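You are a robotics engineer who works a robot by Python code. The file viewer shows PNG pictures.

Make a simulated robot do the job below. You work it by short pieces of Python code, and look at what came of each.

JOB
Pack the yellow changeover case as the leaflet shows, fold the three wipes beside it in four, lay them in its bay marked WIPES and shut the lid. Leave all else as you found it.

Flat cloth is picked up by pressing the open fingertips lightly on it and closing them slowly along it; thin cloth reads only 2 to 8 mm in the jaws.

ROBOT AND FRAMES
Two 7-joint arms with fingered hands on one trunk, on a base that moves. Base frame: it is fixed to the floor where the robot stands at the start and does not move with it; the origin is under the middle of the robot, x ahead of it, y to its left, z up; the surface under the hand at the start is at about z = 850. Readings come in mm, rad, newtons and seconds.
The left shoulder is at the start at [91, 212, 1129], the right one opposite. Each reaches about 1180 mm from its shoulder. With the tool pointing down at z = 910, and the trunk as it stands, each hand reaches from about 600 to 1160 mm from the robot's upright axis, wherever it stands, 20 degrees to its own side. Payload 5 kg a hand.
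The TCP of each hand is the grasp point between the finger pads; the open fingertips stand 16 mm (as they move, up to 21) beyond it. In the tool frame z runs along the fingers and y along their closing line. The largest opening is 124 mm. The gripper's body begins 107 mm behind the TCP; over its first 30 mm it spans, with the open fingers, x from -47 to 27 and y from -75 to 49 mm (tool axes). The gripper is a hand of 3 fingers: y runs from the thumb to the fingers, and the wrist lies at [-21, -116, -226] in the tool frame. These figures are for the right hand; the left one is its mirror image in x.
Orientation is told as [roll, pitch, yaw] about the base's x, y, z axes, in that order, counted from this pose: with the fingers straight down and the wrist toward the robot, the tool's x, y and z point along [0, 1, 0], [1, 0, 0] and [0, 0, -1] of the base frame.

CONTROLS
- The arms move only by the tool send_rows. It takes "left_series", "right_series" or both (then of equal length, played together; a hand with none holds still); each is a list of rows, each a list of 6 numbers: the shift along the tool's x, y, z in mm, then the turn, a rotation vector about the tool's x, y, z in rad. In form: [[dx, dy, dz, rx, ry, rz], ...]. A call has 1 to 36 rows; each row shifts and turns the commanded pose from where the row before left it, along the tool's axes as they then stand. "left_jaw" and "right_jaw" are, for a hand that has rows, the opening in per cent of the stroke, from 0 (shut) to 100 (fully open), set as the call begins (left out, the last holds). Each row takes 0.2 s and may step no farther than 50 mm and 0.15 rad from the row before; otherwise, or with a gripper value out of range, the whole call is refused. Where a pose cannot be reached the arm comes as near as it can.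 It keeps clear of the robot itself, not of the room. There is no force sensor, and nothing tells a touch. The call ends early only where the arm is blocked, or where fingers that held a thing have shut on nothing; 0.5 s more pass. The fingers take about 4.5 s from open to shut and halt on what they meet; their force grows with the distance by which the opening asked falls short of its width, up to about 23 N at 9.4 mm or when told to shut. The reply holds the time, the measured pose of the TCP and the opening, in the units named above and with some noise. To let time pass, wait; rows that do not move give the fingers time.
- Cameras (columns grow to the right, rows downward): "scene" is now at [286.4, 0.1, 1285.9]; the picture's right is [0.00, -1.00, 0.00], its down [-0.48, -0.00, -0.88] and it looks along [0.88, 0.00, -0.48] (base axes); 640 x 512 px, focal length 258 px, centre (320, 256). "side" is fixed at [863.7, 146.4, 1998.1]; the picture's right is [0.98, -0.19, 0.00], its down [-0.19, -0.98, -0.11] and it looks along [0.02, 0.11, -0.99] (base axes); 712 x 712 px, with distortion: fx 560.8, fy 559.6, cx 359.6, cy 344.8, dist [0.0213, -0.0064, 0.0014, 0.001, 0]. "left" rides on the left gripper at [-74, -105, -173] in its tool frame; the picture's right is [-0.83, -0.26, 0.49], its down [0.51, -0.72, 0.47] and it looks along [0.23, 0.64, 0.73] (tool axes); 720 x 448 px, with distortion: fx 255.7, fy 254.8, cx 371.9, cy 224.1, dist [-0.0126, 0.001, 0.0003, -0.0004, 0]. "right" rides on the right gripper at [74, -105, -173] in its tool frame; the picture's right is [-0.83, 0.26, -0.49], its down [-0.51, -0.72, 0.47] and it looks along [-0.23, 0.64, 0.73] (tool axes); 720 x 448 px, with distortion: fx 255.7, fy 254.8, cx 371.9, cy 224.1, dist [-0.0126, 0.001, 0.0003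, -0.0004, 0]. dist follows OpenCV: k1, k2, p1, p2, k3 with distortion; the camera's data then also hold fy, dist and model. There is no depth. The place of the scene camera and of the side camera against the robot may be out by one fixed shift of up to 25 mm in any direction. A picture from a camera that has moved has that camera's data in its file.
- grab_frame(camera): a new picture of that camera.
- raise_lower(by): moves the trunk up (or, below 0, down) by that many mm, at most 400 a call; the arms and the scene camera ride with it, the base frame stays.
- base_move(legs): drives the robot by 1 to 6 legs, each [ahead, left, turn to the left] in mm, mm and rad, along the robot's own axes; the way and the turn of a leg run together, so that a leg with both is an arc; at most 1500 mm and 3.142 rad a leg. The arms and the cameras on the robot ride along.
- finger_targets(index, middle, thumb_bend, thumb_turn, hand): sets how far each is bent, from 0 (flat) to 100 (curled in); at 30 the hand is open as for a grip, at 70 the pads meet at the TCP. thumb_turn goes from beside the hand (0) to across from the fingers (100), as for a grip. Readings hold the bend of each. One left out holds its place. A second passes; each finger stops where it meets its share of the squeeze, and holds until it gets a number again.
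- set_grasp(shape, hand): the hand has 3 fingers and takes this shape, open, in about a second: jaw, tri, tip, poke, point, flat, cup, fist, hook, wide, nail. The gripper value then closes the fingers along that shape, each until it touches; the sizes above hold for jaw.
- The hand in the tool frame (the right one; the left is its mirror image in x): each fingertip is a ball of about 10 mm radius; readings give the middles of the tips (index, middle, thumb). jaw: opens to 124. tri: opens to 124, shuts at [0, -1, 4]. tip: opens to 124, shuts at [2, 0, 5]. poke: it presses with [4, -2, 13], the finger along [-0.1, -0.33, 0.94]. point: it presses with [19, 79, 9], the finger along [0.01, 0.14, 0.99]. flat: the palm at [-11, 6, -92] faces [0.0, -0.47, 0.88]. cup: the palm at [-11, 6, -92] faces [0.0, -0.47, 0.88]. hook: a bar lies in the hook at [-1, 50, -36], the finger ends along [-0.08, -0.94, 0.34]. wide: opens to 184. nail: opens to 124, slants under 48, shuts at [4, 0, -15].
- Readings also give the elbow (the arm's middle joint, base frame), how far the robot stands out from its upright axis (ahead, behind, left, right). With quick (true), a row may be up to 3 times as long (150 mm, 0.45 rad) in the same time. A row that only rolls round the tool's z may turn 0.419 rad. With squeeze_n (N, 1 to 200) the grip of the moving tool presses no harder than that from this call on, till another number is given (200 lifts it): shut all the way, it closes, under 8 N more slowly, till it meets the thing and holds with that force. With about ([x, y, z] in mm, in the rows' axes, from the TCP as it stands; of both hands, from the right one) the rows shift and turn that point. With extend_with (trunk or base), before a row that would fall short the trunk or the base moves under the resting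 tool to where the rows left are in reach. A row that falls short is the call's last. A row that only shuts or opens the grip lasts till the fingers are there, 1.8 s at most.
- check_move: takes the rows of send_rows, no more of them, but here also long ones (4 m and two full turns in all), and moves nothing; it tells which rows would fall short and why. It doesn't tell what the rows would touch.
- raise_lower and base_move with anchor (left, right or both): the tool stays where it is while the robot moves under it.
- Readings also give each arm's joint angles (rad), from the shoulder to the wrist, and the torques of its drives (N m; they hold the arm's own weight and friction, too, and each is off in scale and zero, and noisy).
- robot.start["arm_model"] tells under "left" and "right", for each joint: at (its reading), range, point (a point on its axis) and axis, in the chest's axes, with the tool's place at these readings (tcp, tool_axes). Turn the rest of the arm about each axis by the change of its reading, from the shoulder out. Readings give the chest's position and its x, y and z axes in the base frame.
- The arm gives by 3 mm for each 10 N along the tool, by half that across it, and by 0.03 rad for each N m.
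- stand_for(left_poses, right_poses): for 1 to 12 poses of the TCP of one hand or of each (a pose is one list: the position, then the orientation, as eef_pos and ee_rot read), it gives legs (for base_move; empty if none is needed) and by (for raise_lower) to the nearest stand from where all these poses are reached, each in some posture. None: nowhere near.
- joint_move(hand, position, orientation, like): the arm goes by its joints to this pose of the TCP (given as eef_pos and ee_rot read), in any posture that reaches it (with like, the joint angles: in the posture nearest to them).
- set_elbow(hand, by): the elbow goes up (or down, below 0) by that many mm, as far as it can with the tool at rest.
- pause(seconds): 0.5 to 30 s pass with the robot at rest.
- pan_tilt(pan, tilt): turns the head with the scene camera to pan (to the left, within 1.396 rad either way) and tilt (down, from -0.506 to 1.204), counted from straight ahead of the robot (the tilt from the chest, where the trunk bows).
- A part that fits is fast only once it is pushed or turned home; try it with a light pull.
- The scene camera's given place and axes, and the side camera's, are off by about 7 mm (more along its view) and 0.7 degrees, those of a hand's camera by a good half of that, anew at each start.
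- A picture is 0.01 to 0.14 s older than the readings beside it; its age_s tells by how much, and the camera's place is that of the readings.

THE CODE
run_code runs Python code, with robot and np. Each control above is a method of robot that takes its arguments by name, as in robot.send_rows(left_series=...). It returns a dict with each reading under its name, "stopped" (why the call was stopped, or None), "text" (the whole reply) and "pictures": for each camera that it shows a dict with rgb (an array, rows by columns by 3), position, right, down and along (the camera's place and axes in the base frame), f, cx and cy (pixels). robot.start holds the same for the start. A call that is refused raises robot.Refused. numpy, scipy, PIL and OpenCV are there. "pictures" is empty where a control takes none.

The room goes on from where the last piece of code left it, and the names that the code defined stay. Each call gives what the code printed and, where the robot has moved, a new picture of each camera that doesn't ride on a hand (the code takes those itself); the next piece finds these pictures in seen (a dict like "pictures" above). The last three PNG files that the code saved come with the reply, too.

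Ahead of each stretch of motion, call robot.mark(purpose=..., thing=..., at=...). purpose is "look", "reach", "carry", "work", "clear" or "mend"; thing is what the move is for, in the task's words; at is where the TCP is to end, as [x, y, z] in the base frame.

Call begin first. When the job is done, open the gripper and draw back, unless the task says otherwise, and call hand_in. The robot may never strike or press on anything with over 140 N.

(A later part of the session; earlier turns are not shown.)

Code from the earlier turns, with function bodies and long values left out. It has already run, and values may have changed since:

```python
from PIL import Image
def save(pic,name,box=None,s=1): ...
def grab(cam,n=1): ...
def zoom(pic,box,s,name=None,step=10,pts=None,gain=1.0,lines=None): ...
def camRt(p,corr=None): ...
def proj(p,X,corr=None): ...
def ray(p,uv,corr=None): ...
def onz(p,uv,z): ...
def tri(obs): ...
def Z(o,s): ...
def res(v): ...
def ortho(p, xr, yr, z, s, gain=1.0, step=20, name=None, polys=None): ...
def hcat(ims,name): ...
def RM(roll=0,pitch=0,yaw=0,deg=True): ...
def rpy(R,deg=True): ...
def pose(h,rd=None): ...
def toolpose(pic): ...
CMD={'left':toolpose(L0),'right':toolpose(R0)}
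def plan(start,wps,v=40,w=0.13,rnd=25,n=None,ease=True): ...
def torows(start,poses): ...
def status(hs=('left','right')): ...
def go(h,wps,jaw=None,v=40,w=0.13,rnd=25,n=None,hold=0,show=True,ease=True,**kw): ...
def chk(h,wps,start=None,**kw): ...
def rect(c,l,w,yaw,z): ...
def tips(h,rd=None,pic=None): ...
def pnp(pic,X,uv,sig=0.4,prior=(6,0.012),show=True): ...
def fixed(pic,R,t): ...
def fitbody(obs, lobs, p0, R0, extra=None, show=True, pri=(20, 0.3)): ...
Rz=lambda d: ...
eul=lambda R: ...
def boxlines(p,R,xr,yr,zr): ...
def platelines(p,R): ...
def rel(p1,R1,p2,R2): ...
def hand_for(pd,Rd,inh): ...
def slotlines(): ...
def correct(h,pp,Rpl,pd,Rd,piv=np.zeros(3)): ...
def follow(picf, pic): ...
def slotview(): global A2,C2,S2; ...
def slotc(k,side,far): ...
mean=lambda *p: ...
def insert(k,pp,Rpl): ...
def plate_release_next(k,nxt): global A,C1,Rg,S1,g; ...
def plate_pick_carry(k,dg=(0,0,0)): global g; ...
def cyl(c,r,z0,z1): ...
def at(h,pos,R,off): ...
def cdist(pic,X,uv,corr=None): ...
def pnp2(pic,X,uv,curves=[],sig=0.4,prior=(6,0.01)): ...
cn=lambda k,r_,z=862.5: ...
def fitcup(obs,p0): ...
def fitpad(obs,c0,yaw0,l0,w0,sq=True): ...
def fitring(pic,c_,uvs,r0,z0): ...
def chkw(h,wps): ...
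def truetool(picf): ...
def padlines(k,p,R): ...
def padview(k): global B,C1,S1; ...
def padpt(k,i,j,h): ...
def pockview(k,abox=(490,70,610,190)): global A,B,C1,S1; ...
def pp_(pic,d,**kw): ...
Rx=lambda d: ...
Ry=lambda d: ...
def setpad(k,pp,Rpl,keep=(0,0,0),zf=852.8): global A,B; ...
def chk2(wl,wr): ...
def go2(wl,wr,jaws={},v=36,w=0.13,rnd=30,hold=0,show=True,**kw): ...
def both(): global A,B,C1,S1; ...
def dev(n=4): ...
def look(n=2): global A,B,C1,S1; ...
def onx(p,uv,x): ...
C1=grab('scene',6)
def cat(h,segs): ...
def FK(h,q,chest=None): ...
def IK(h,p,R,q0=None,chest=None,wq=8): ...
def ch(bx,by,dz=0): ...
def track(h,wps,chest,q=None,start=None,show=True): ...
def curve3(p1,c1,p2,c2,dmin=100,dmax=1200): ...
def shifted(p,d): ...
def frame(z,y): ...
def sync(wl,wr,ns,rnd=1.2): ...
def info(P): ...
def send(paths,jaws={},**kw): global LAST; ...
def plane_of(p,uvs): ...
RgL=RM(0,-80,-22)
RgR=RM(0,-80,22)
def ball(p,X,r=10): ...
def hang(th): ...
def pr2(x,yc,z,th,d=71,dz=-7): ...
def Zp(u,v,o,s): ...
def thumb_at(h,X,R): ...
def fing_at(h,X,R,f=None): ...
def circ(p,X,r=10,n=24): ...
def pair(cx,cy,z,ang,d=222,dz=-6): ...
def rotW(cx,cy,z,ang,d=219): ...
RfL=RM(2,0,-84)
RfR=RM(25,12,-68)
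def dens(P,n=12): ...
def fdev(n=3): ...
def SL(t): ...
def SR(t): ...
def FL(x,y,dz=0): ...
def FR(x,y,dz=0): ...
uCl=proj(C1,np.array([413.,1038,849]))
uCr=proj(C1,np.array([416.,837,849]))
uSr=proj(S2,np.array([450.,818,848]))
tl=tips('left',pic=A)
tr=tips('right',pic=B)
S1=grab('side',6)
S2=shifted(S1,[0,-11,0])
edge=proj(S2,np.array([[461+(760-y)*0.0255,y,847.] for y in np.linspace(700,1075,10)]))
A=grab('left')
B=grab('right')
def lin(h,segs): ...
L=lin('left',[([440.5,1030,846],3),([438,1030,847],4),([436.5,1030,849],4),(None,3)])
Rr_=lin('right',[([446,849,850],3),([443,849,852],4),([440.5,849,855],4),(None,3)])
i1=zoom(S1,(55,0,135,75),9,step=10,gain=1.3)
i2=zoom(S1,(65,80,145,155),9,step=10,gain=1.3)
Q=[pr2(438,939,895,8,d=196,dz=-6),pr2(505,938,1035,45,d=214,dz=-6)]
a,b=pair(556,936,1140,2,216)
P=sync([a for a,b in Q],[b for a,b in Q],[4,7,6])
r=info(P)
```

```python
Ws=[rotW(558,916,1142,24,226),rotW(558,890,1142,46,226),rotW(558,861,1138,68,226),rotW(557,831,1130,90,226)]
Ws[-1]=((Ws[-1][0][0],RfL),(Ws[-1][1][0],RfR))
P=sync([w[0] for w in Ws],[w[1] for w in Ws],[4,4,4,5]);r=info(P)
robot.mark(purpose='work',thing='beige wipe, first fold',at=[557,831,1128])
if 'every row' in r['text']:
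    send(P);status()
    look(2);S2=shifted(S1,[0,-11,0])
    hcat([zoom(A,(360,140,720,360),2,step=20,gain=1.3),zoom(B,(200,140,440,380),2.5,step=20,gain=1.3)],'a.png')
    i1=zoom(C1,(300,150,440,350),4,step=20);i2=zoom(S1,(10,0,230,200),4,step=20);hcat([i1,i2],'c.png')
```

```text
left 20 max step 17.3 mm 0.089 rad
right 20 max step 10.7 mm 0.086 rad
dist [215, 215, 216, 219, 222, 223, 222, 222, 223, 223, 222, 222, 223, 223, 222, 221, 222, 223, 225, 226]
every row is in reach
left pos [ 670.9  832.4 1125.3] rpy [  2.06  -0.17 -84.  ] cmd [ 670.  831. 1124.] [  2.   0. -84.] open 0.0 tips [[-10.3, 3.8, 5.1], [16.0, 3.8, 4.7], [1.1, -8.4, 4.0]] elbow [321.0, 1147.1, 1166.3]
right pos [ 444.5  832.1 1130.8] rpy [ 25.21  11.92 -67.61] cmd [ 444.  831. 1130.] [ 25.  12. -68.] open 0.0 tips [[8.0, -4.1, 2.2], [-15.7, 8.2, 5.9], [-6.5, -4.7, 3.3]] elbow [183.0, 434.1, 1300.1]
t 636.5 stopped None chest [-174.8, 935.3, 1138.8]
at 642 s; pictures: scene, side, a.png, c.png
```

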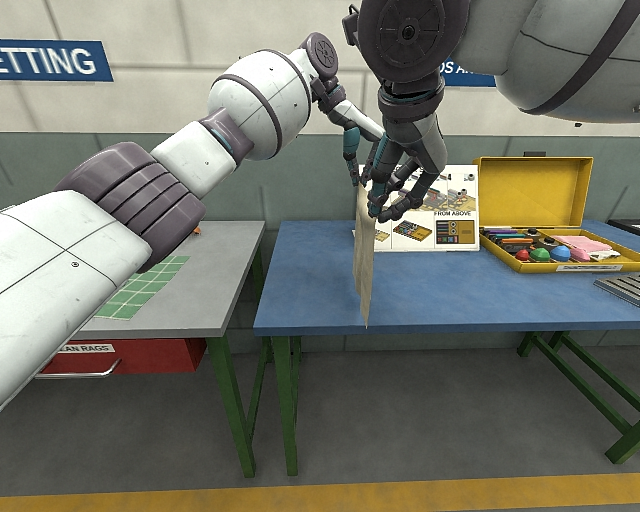

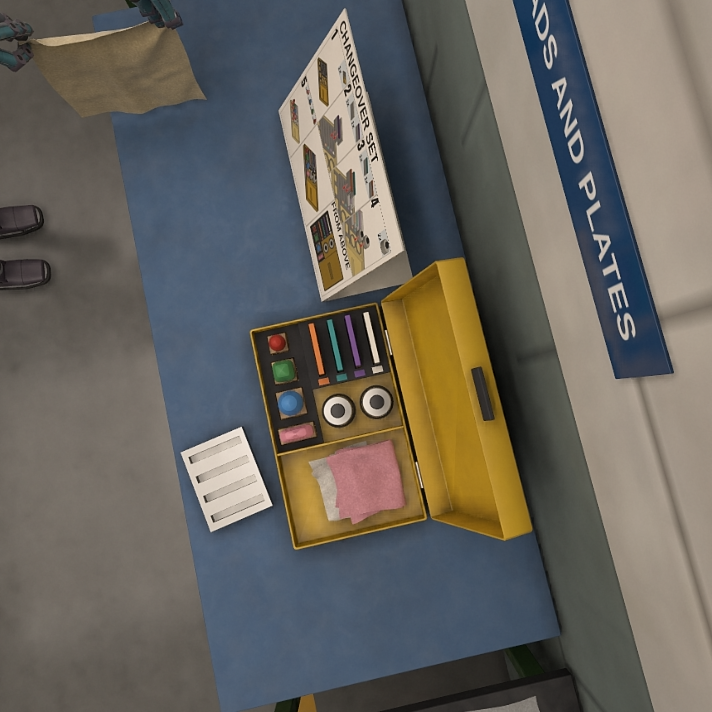

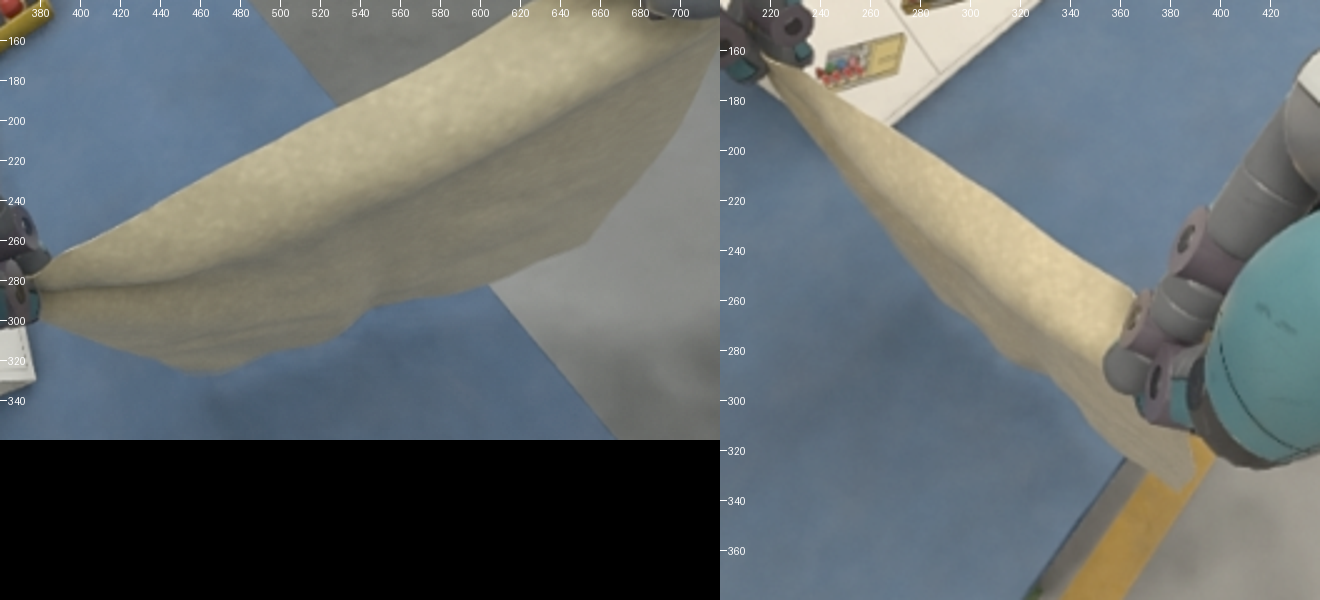

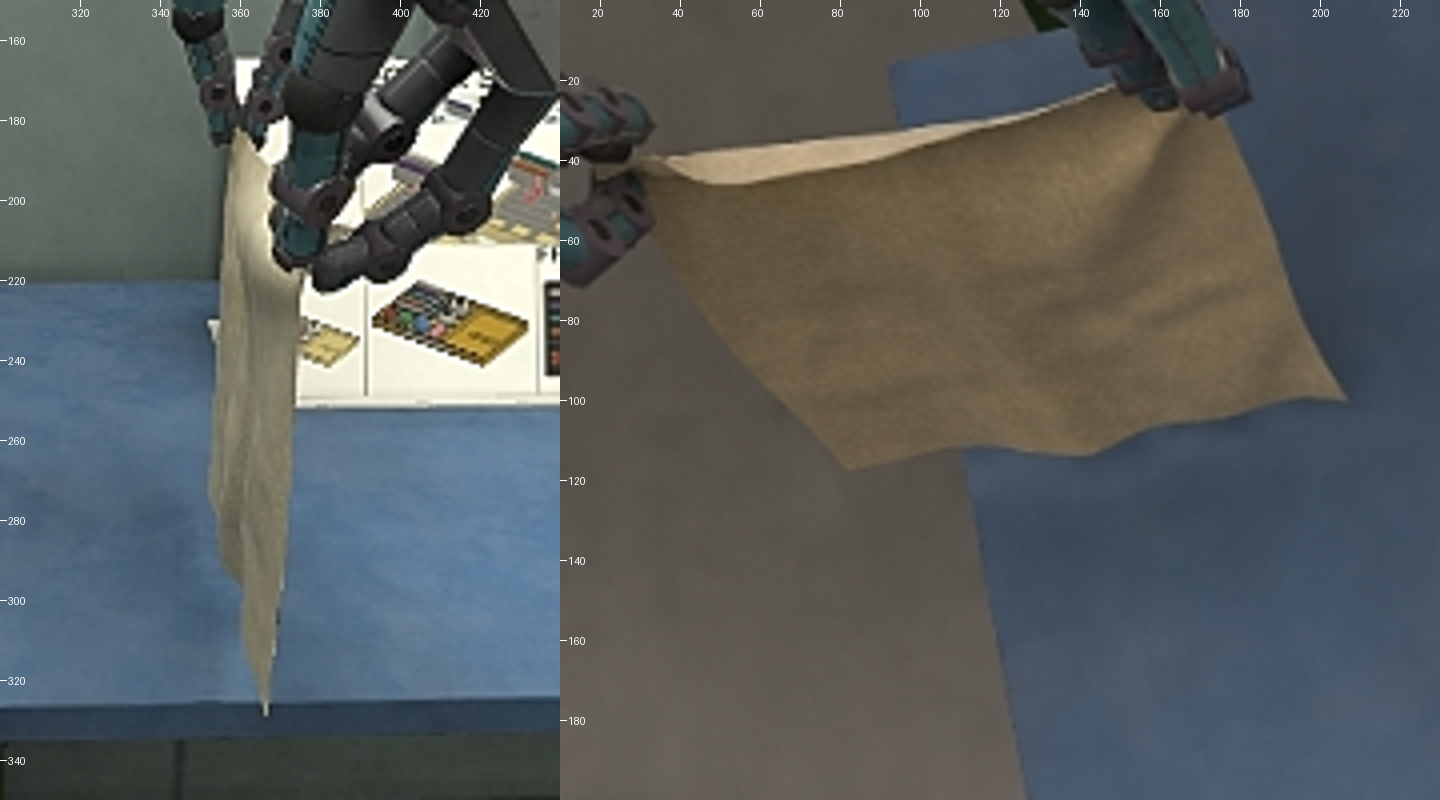

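```python
print('near',tri([(S2,(82,117.3)),(C1,(366.3,329))]),tri([(S2,(82,117.3)),(B,(384,336))]),tri([(S2,(82,117.3)),(A,(654,261))]))
Xf=tri([(S2,(206.7,100.2)),(A,(447,324))]);print('far',Xf,proj(C1,Xf),proj(A,Xf))
for z in (858,866,874): print(z,[onz(S2,u,z).round(0) for u in [(82,117.3),(115,111),(141,114),(175,104.5),(206.7,100.2)]],proj(A,onz(S2,(206.7,100.2),z)),proj(A,onz(S2,(141,114),z)))
print(tips('left',pic=A),tips('right',pic=B))
```

```text
near [411.58 831.16 880.68] [414.66 828.23 885.77] [410.95 835.88 871.99]
far [676.38 826.14 877.04] [353.85 264.63] [449.15 322.04]
858 [array([402., 845., 858.]), array([472., 846., 858.]), array([525., 829., 858.]), array([599., 837., 858.]), array([666., 834., 858.])] [460.76 327.02] [553.56 291.99]
866 [array([405., 840., 866.]), array([475., 841., 866.]), array([527., 824., 866.]), array([600., 832., 866.]), array([667., 829., 866.])] [457.39 323.32] [549.72 287.92]
874 [array([409., 835., 874.]), array([478., 836., 874.]), array([530., 820., 874.]), array([602., 827., 874.]), array([669., 824., 874.])] [453.97 319.58] [545.82 283.79]
[[ 661.18  828.75 1118.47]
 [ 687.31  831.55 1119.7 ]
 [ 671.18  842.09 1119.93]] [[ 450.42  839.84 1132.72]
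 [ 435.56  823.74 1117.03]
 [ 437.93  836.94 1125.85]]
at 642 s; pictures: none, as the robot has not moved
```

```python
robot.mark(purpose='work',thing='beige wipe, first fold',at=[564,958,990])
wl=[([677,829,1120],RfL),([677,840,1105],RfL),([677,958,992],RfL)];wr=[([451,829,1116],RfR),([451,840,1101],RfR),([451,958,988],RfR)]
P=sync(wl,wr,[3,2,8]);r=info(P)
if 'every row' in r['text']:
    send(P);status()
    look(2);S2=shifted(S1,[0,-11,0])
    i1=ortho(A,(400,740),(790,1010),848,2.8);i2=ortho(B,(400,740),(790,1010),850,2.8);hcat([i1,i2],'a.png')
    i1=ortho(C1,(400,740),(790,1010),849,2.8);i2=ortho(S2,(400,740),(790,1010),849,2.8);hcat([i1,i2],'c.png')
```

```text
left 16 max step 20.4 mm 0.000 rad
right 16 max step 20.4 mm 0.000 rad
dist [226, 226, 226, 226, 226, 226, 226, 226, 226, 226, 226, 226, 226, 226, 226, 226]
every row is in reach
left pos [677.7 958.8 992.5] rpy [  2.01  -0.17 -83.88] cmd [677. 958. 992.] [  2.   0. -84.] open 0.0 tips [[-10.3, 3.8, 5.1], [15.7, 5.0, 5.7], [1.1, -8.4, 4.0]] elbow [304.9, 1260.0, 1068.0]
right pos [452.3 959.2 988.7] rpy [ 25.21  11.92 -67.72] cmd [451. 958. 988.] [ 25.  12. -68.] open 0.0 tips [[8.0, -4.1, 2.2], [-15.7, 8.2, 5.9], [-6.5, -4.7, 3.3]] elbow [269.0, 546.1, 1251.1]
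t 645.9 stopped None chest [-174.9, 935.3, 1138.6]
at 651 s; pictures: scene, side, a.png, c.png
```

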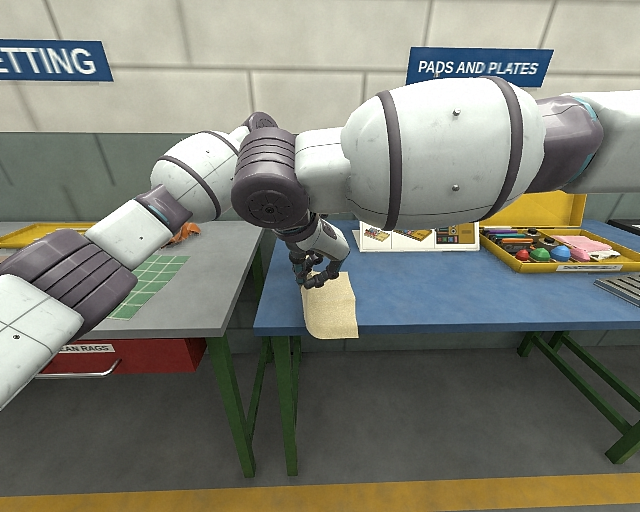

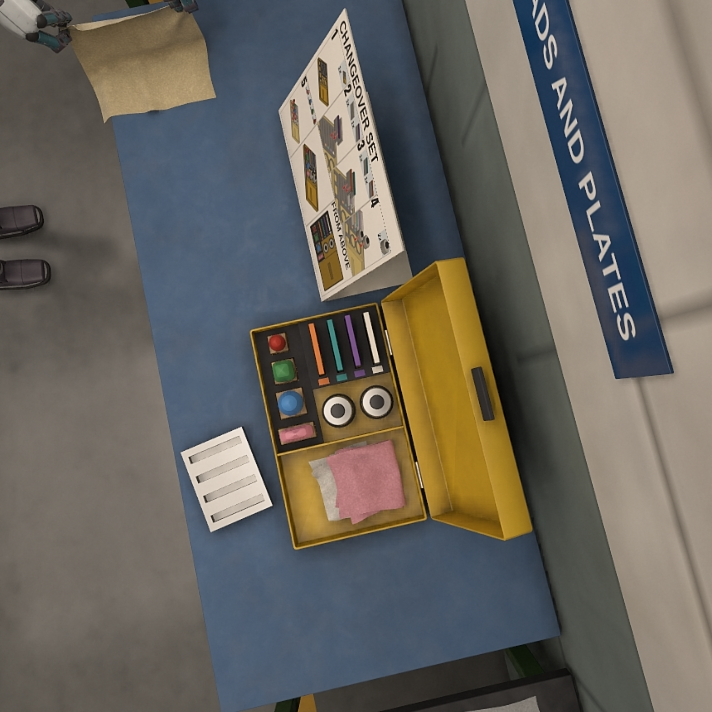

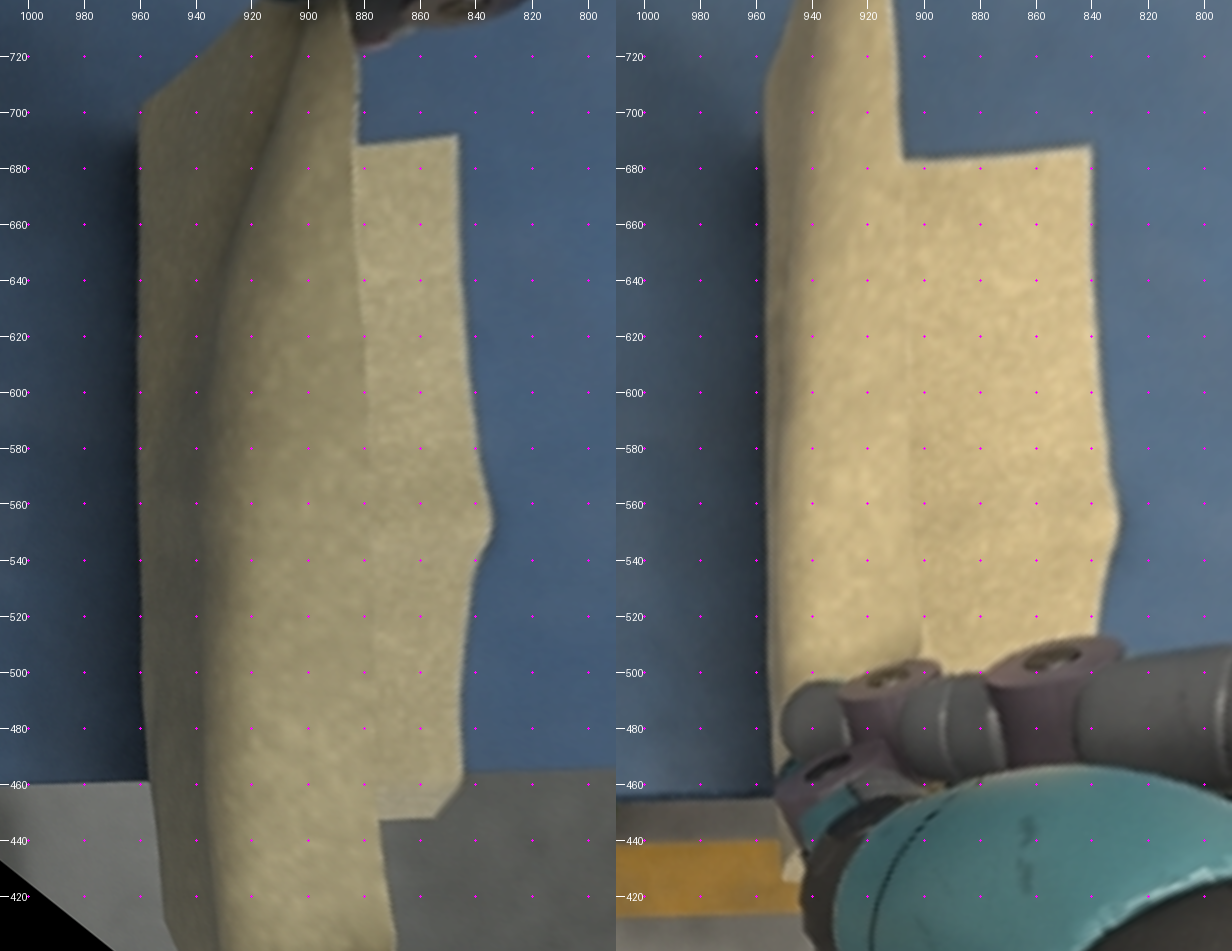

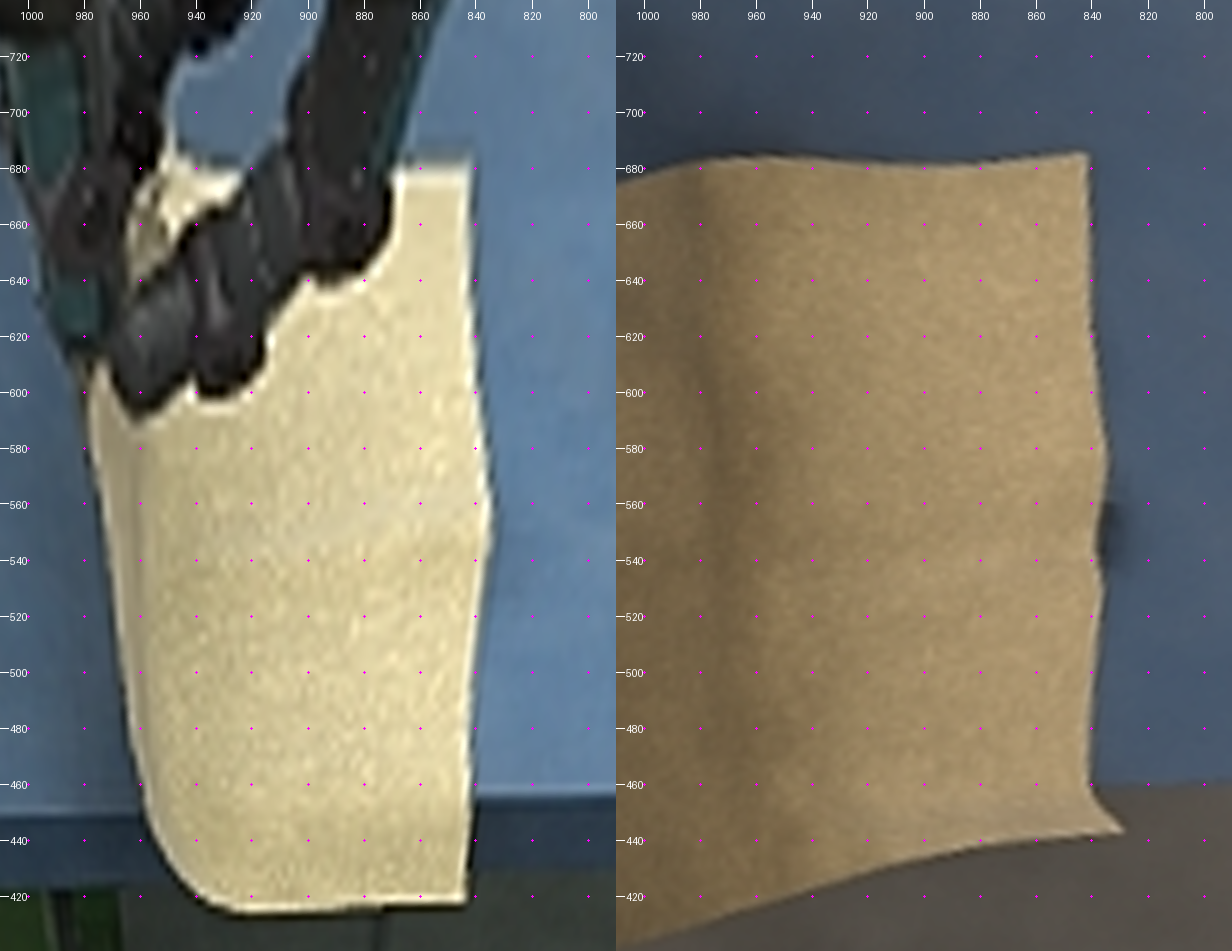

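```python
robot.mark(purpose='work',thing='beige wipe, first fold',at=[564,856,877])
wl=[([677,905,952],RM(2,12,-85)),([677,857,878],RM(2,27,-86))];wr=[([451,905,948],RM(25,20,-68)),([451,855,877],RM(25,28,-68))]
P=sync(wl,wr,[4,5]);r=info(P)
if 'every row' in r['text']:
    send(P);status()
    look(2);S2=shifted(S1,[0,-11,0])
    print(tips('left',pic=A),tips('right',pic=B))
    i1=ortho(A,(400,740),(790,1010),852,2.8);i2=ortho(B,(400,740),(790,1010),854,2.8);hcat([i1,i2],'a.png')
    i1=ortho(C1,(400,740),(790,1010),852,2.8);i2=ortho(S2,(400,740),(790,1010),852,2.8);hcat([i1,i2],'c.png')
```

```text
left 12 max step 16.7 mm 0.050 rad
right 12 max step 16.5 mm 0.033 rad
dist [226, 226, 226, 226, 226, 226, 226, 226, 226, 226, 226, 226]
every row is in reach
left pos [677.5 858.5 878.9] rpy [  1.78  26.87 -86.23] cmd [677. 857. 878.] [  2.  27. -86.] open 0.0 tips [[-9.9, 5.9, 6.4], [16.0, 4.3, 4.6], [1.1, -6.8, 4.0]] elbow [318.0, 1094.9, 1093.8]
right pos [451.9 856.  878.2] rpy [ 24.87  27.79 -68.01] cmd [451. 855. 877.] [ 25.  28. -68.] open 0.0 tips [[7.9, -2.5, 2.0], [-16.2, 8.8, 6.8], [-5.8, -4.0, 2.1]] elbow [200.1, 408.0, 1161.9]
t 655.5 stopped None chest [-175.4, 935.7, 1140.6]
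[[668.72 856.7  870.04]
 [694.48 858.67 873.06]
 [678.95 867.47 878.24]] [[458.33 861.34 880.7 ]
 [441.15 850.9  862.61]
 [445.33 860.43 876.24]]
at 656 s; pictures: scene, side, a.png, c.png
```

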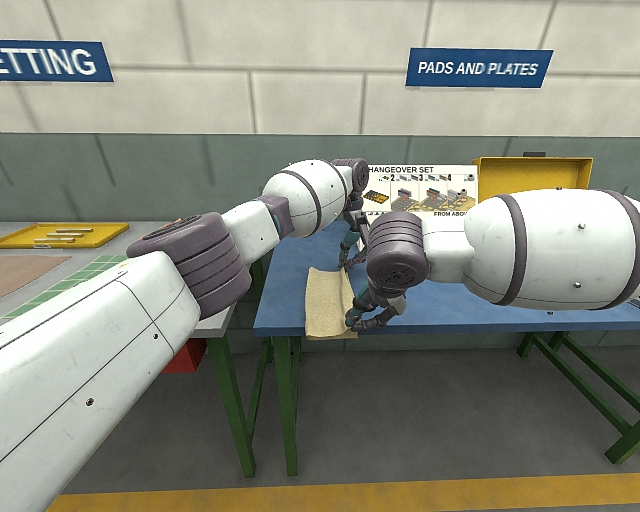

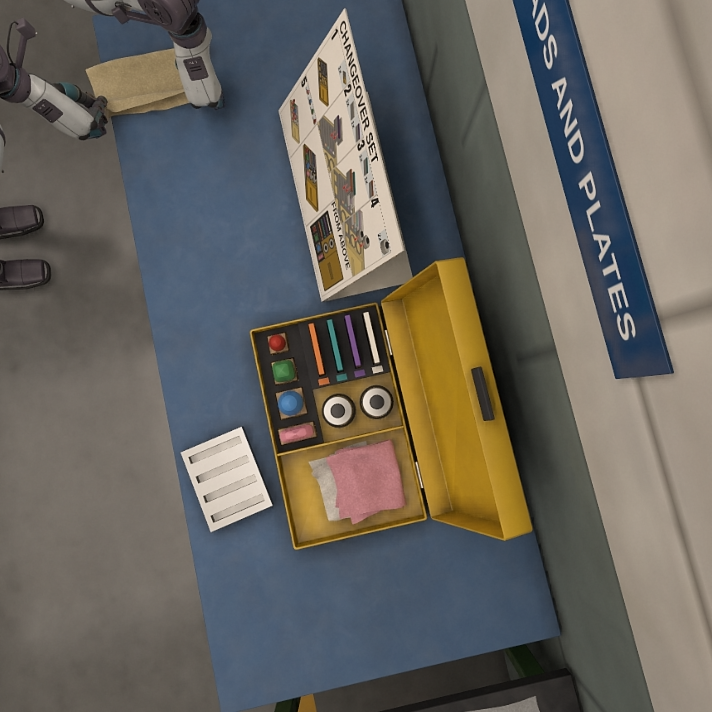

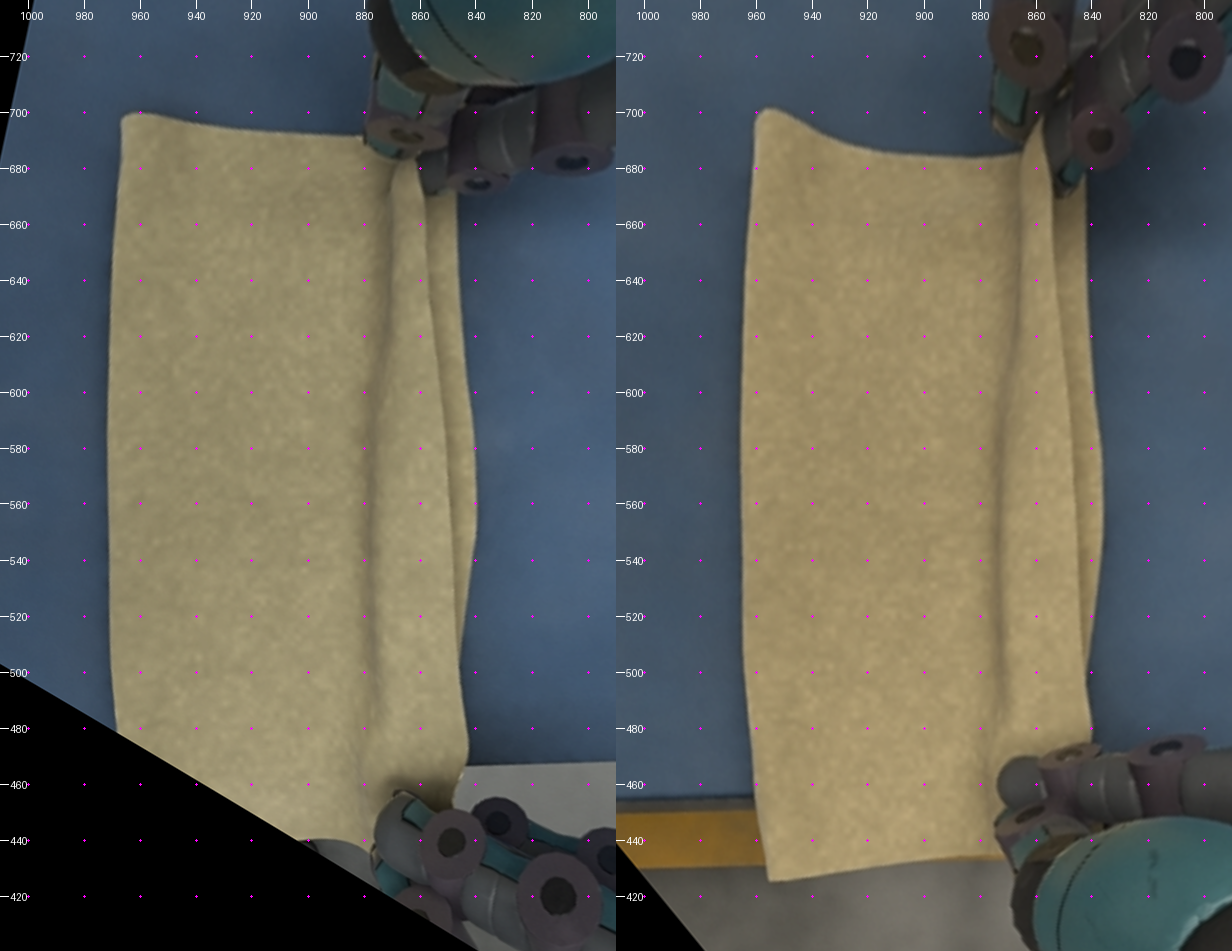

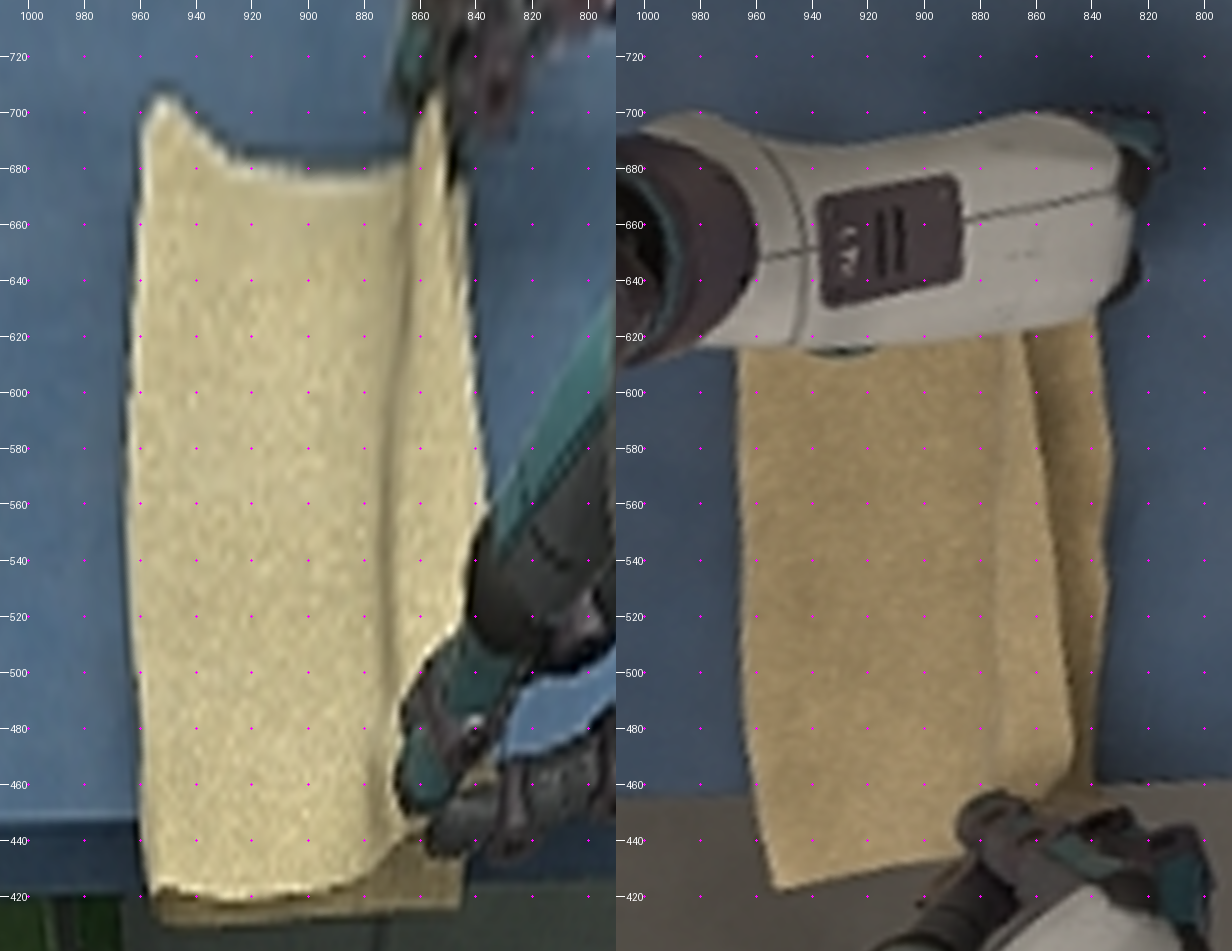

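```python
robot.mark(purpose='clear',thing='beige wipe',at=[535,850,955])
wl=[([677,836,881],RM(2,27,-86)),([672,828,905],RM(2,22,-84)),([632,890,975],RM(0,0,-65))]
wr=[([453,828,877],RM(25,28,-68)),([450,812,893],RM(24,22,-62)),([440,815,940],RM(14,-5,-25))]
P=sync(wl,wr,[4,2,6]);
for h in P: P[h]=[CMD[h]]*4+P[h]
r=info(P)
if 'every row' in r['text']:
    send(P,{'left':26,'right':24});status()
    look(2);S2=shifted(S1,[0,-11,0])
    i1=ortho(A,(400,740),(790,1010),852,2.8);i2=ortho(B,(400,740),(790,1010),854,2.8);hcat([i1,i2],'a.png')
    i1=ortho(C1,(400,740),(790,1010),852,2.8);i2=ortho(S2,(400,740),(790,1010),852,2.8);hcat([i1,i2],'c.png')
```

```text
left 19 max step 16.1 mm 0.081 rad
right 19 max step 9.7 mm 0.132 rad
dist [226, 226, 226, 226, 225, 225, 225, 224, 224, 223, 222, 220, 217, 214, 212, 210, 209, 209, 209]
every row is in reach
left pos [633.  891.  975.8] rpy [  0.11   0.11 -64.92] cmd [632. 890. 975.] [  0.   0. -65.] open 31.9 tips [[-7.2, 26.3, 5.9], [15.9, 26.3, 5.0], [-0.1, -27.6, 3.5]] elbow [295.2, 1294.9, 1071.0]
right pos [441.1 815.5 940.9] rpy [ 13.98  -4.81 -24.98] cmd [440. 815. 940.] [ 14.  -5. -25.] open 29.0 tips [[8.2, 23.5, 5.1], [-15.9, 25.0, 5.0], [0.5, -25.7, 4.8]] elbow [167.1, 385.1, 1223.1]
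t 661.5 stopped None chest [-174.6, 935.2, 1138.5]
at 661 s; pictures: scene, side, a.png, c.png
```

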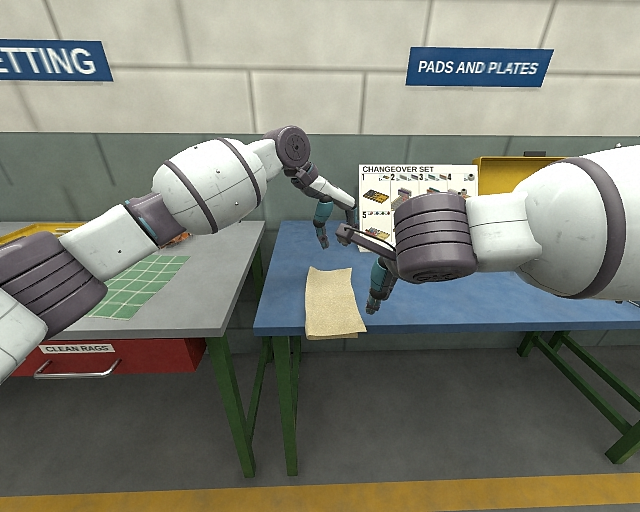

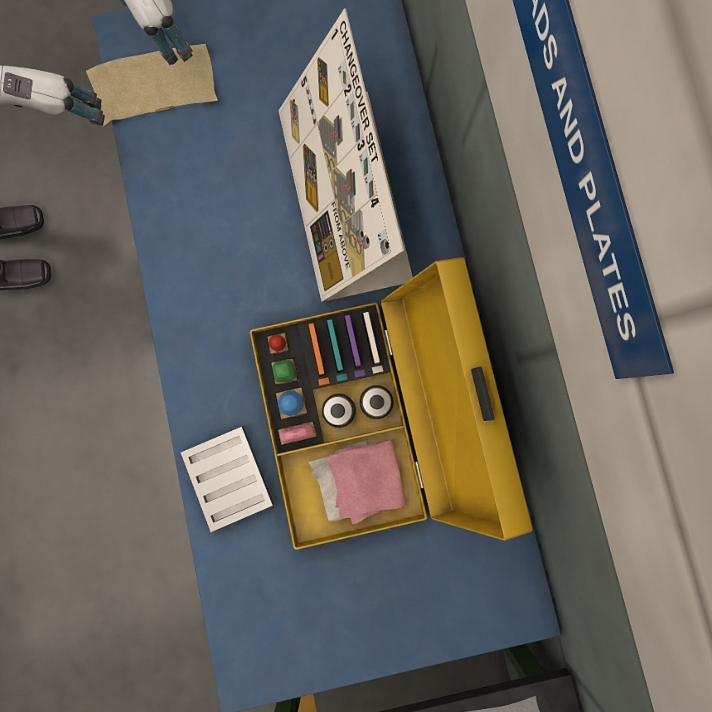

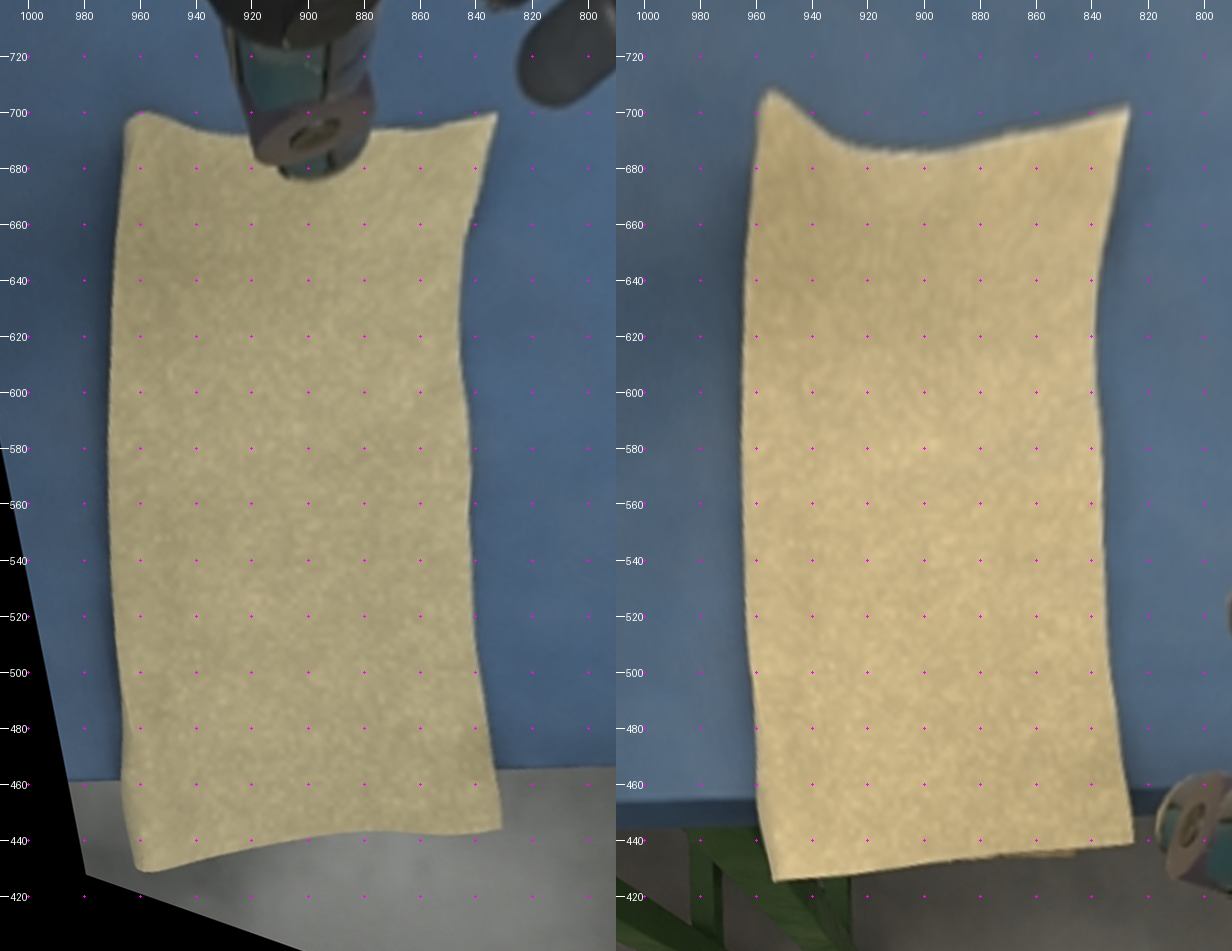

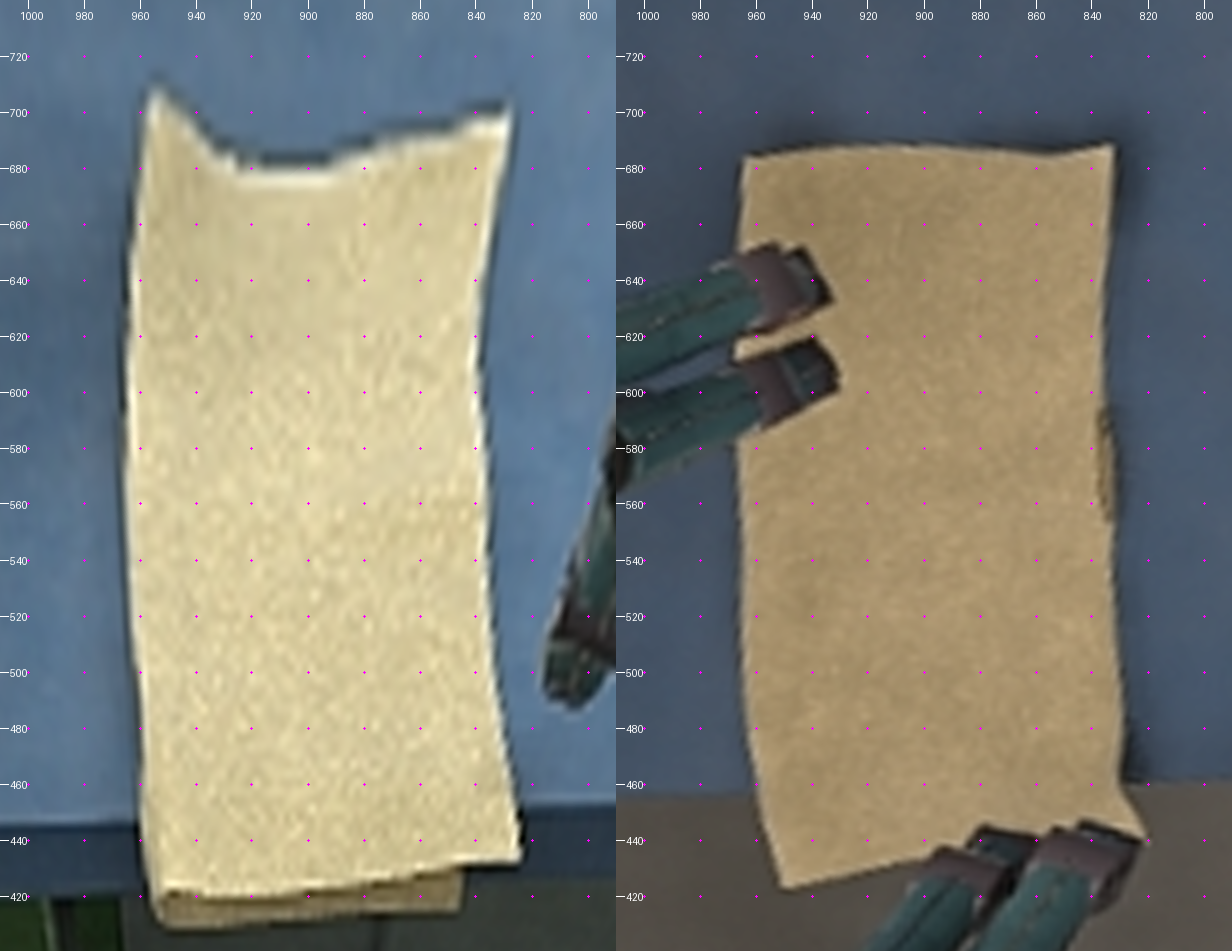

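```python
PgL=np.array([444,937,847.]);PgR=np.array([447,864,850.])
robot.mark(purpose='reach',thing='beige wipe, short end for the second fold',at=((PgL+PgR)/2).tolist())
wl=[([450,1000,930],RM(0,-45,-30)),(PgL-RgL[:,2]*40,RgL)]
wr=[([424,822,915],RM(0,-45,26)),(PgR-RgR[:,2]*38,RgR)]
P=sync(wl+[(PgL,RgL)],wr+[(PgR,RgR)],[9,6,3]);r=info(P)
if 'every row' in r['text']:
    send(sync(wl,wr,[9,6]),{'left':58,'right':55});status()
    look(3);S2=shifted(S1,[0,-11,0])
    hcat([zoom(A,(320,220,520,370),3.6,step=20,gain=1.3),zoom(B,(220,220,420,370),3.6,step=20,gain=1.3)],'a.png')
    i1=zoom(S1,(55,45,145,145),8,step=10,gain=1.2);i2=zoom(C1,(295,305,375,365),9,step=10);hcat([i1,i2],'c.png')
```

```text
left 21 max step 24.2 mm 0.109 rad
right 21 max step 11.3 mm 0.117 rad
dist [206, 198, 188, 179, 172, 168, 166, 167, 170, 174, 171, 160, 147, 135, 122, 110, 99, 89, 80, 74, 73]
every row is in reach
left pos [407.8 952.8 854.5] rpy [ -0.29 -79.93 -21.72] cmd [407.48 951.76 853.95] [  0. -80. -22.] open 70.4 tips [[-9.1, 44.6, 4.3], [15.7, 45.0, 5.3], [0.3, -46.4, 3.7]] elbow [-222.0, 1158.2, 652.1]
right pos [413.  850.4 858.3] rpy [  0.8  -79.98  21.2 ] cmd [412.3  849.98 856.6 ] [  0. -80.  22.] open 65.3 tips [[7.7, 43.5, 4.4], [-16.1, 43.1, 5.0], [0.1, -45.3, 4.0]] elbow [126.1, 360.2, 998.9]
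t 665.7 stopped None chest [-174.9, 935.3, 1138.5]
at 666 s; pictures: scene, side, a.png, c.png
```

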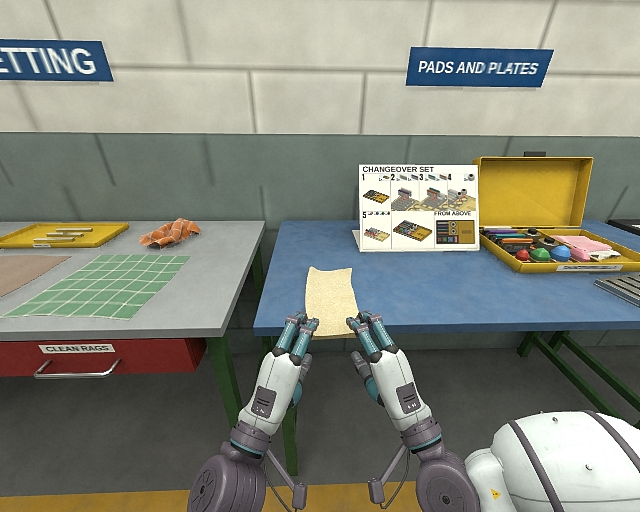

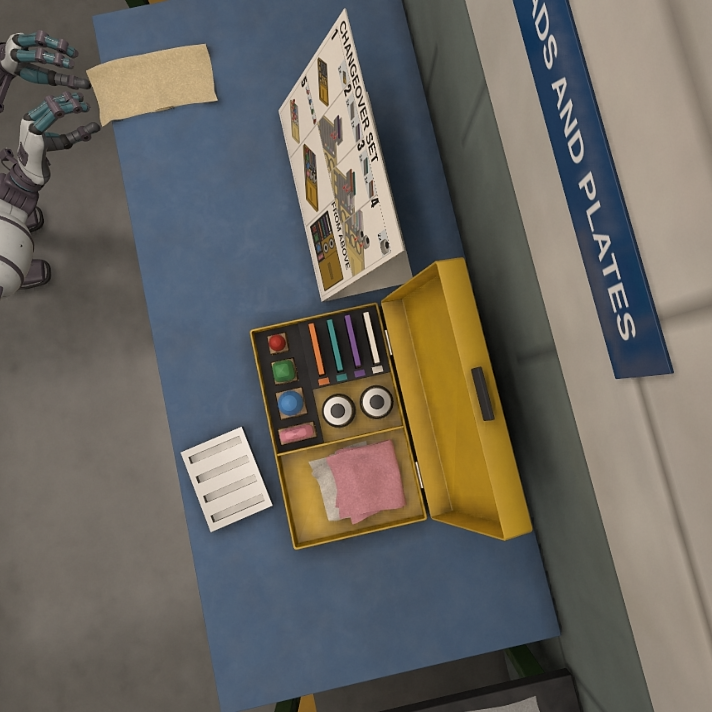

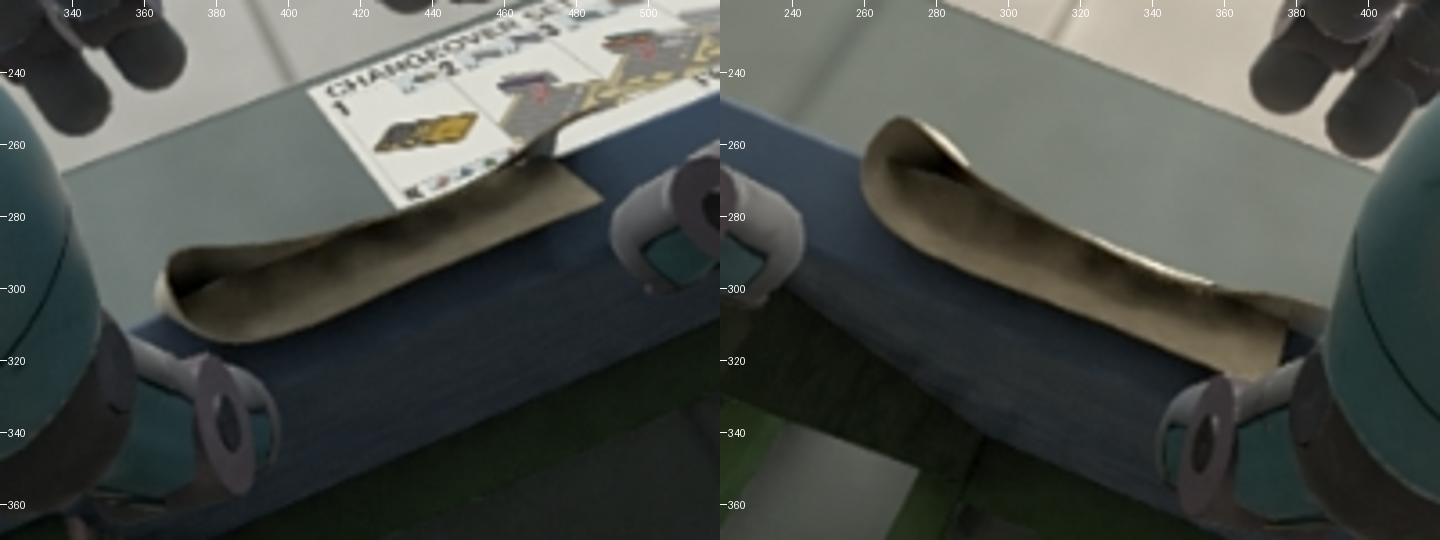

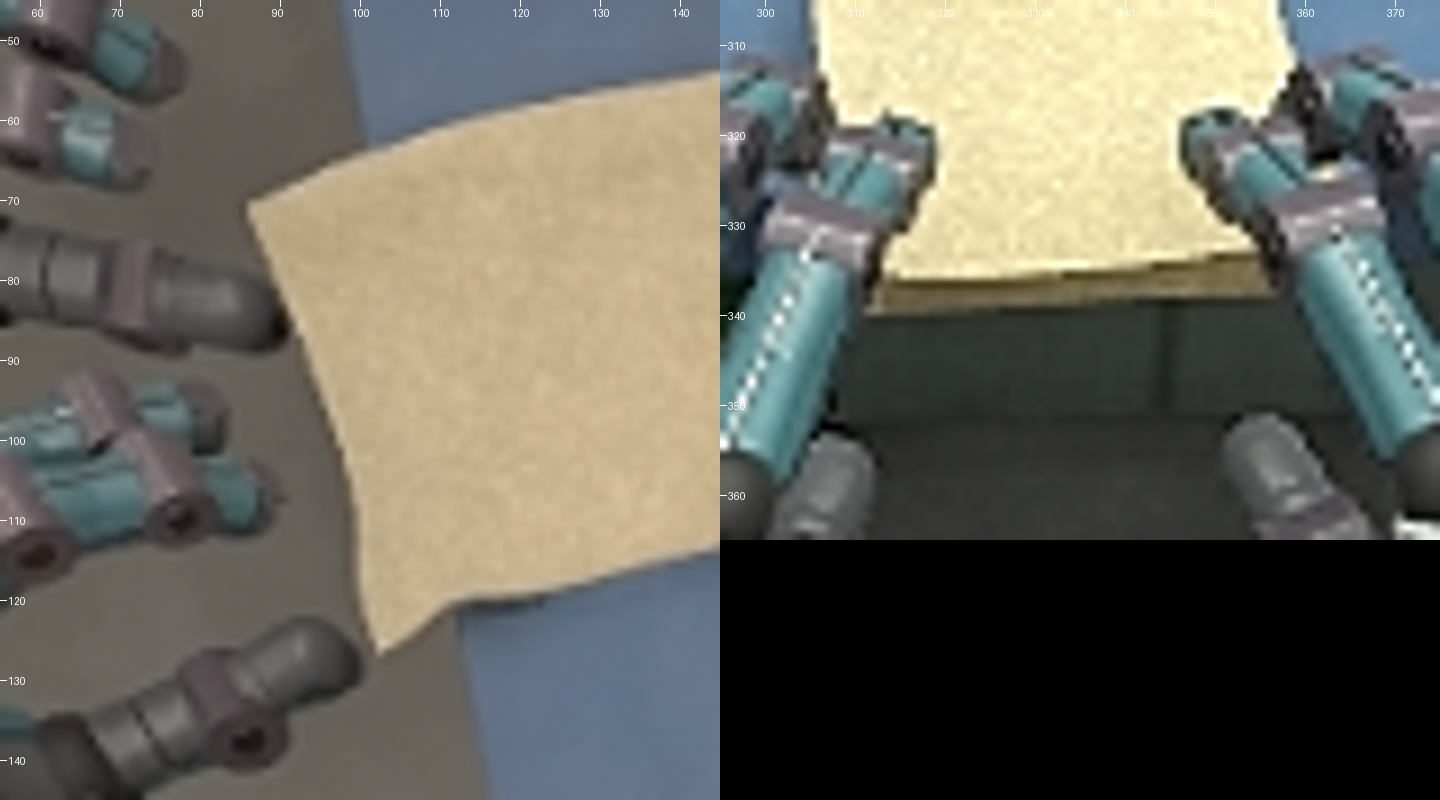

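```python
P=sync([([443,937,846],RgL)],[([445.5,864,849],RgR)],[3],rnd=0.8)
send(P)
A=grab('left');B=grab('right');print(toolpose(A)[0],toolpose(B)[0])
i1=zoom(A,(320,220,500,360),4,step=20,gain=1.4);i2=zoom(B,(240,220,420,360),4,step=20,gain=1.4);hcat([i1,i2],'a.png')
L=lin('left',[([442.5,937,846],3),([440,937,847],4),([438.5,937,850],4),(None,3)])
Rr_=lin('right',[([445,864,849],3),([442.5,864,852],4),([441,864,856],4),(None,3)])
send({'left':L,'right':Rr_},{'left':0,'right':0});status();print(dev(2))
look(1)
i1=zoom(A,(320,220,500,360),4,step=20,gain=1.4);i2=zoom(B,(240,220,420,360),4,step=20,gain=1.4);hcat([i1,i2],'b.png')
i1=zoom(S1,(55,45,145,145),8,step=10,gain=1.2);i2=zoom(C1,(295,305,375,365),9,step=10);hcat([i1,i2],'c.png')
```

```text
[444.73 937.47 846.23] [447.03 864.29 850.27]
left pos [439.3 936.  851.3] rpy [ -0.69 -80.04 -21.43] cmd [438.5 937.  850. ] [  0. -80. -22.] open 0.0 tips [[-10.6, 4.9, 6.3], [16.0, 5.2, 5.2], [1.6, -9.4, 4.8]] elbow [-189.0, 1146.1, 648.1]
right pos [441.9 865.1 857.5] rpy [  0.52 -79.87  21.37] cmd [441. 864. 856.] [  0. -80.  22.] open 0.0 tips [[9.7, 3.8, 4.4], [-15.1, 4.9, 3.8], [0.1, -9.9, 3.4]] elbow [143.9, 375.0, 996.1]
t 673.1 stopped None chest [-174.7, 935.6, 1137.7]
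{'left': array([ 1.49, -1.41,  0.12]), 'right': array([1.54, 0.85, 1.44])}
at 673 s; pictures: scene, side, a.png, b.png, c.png
```

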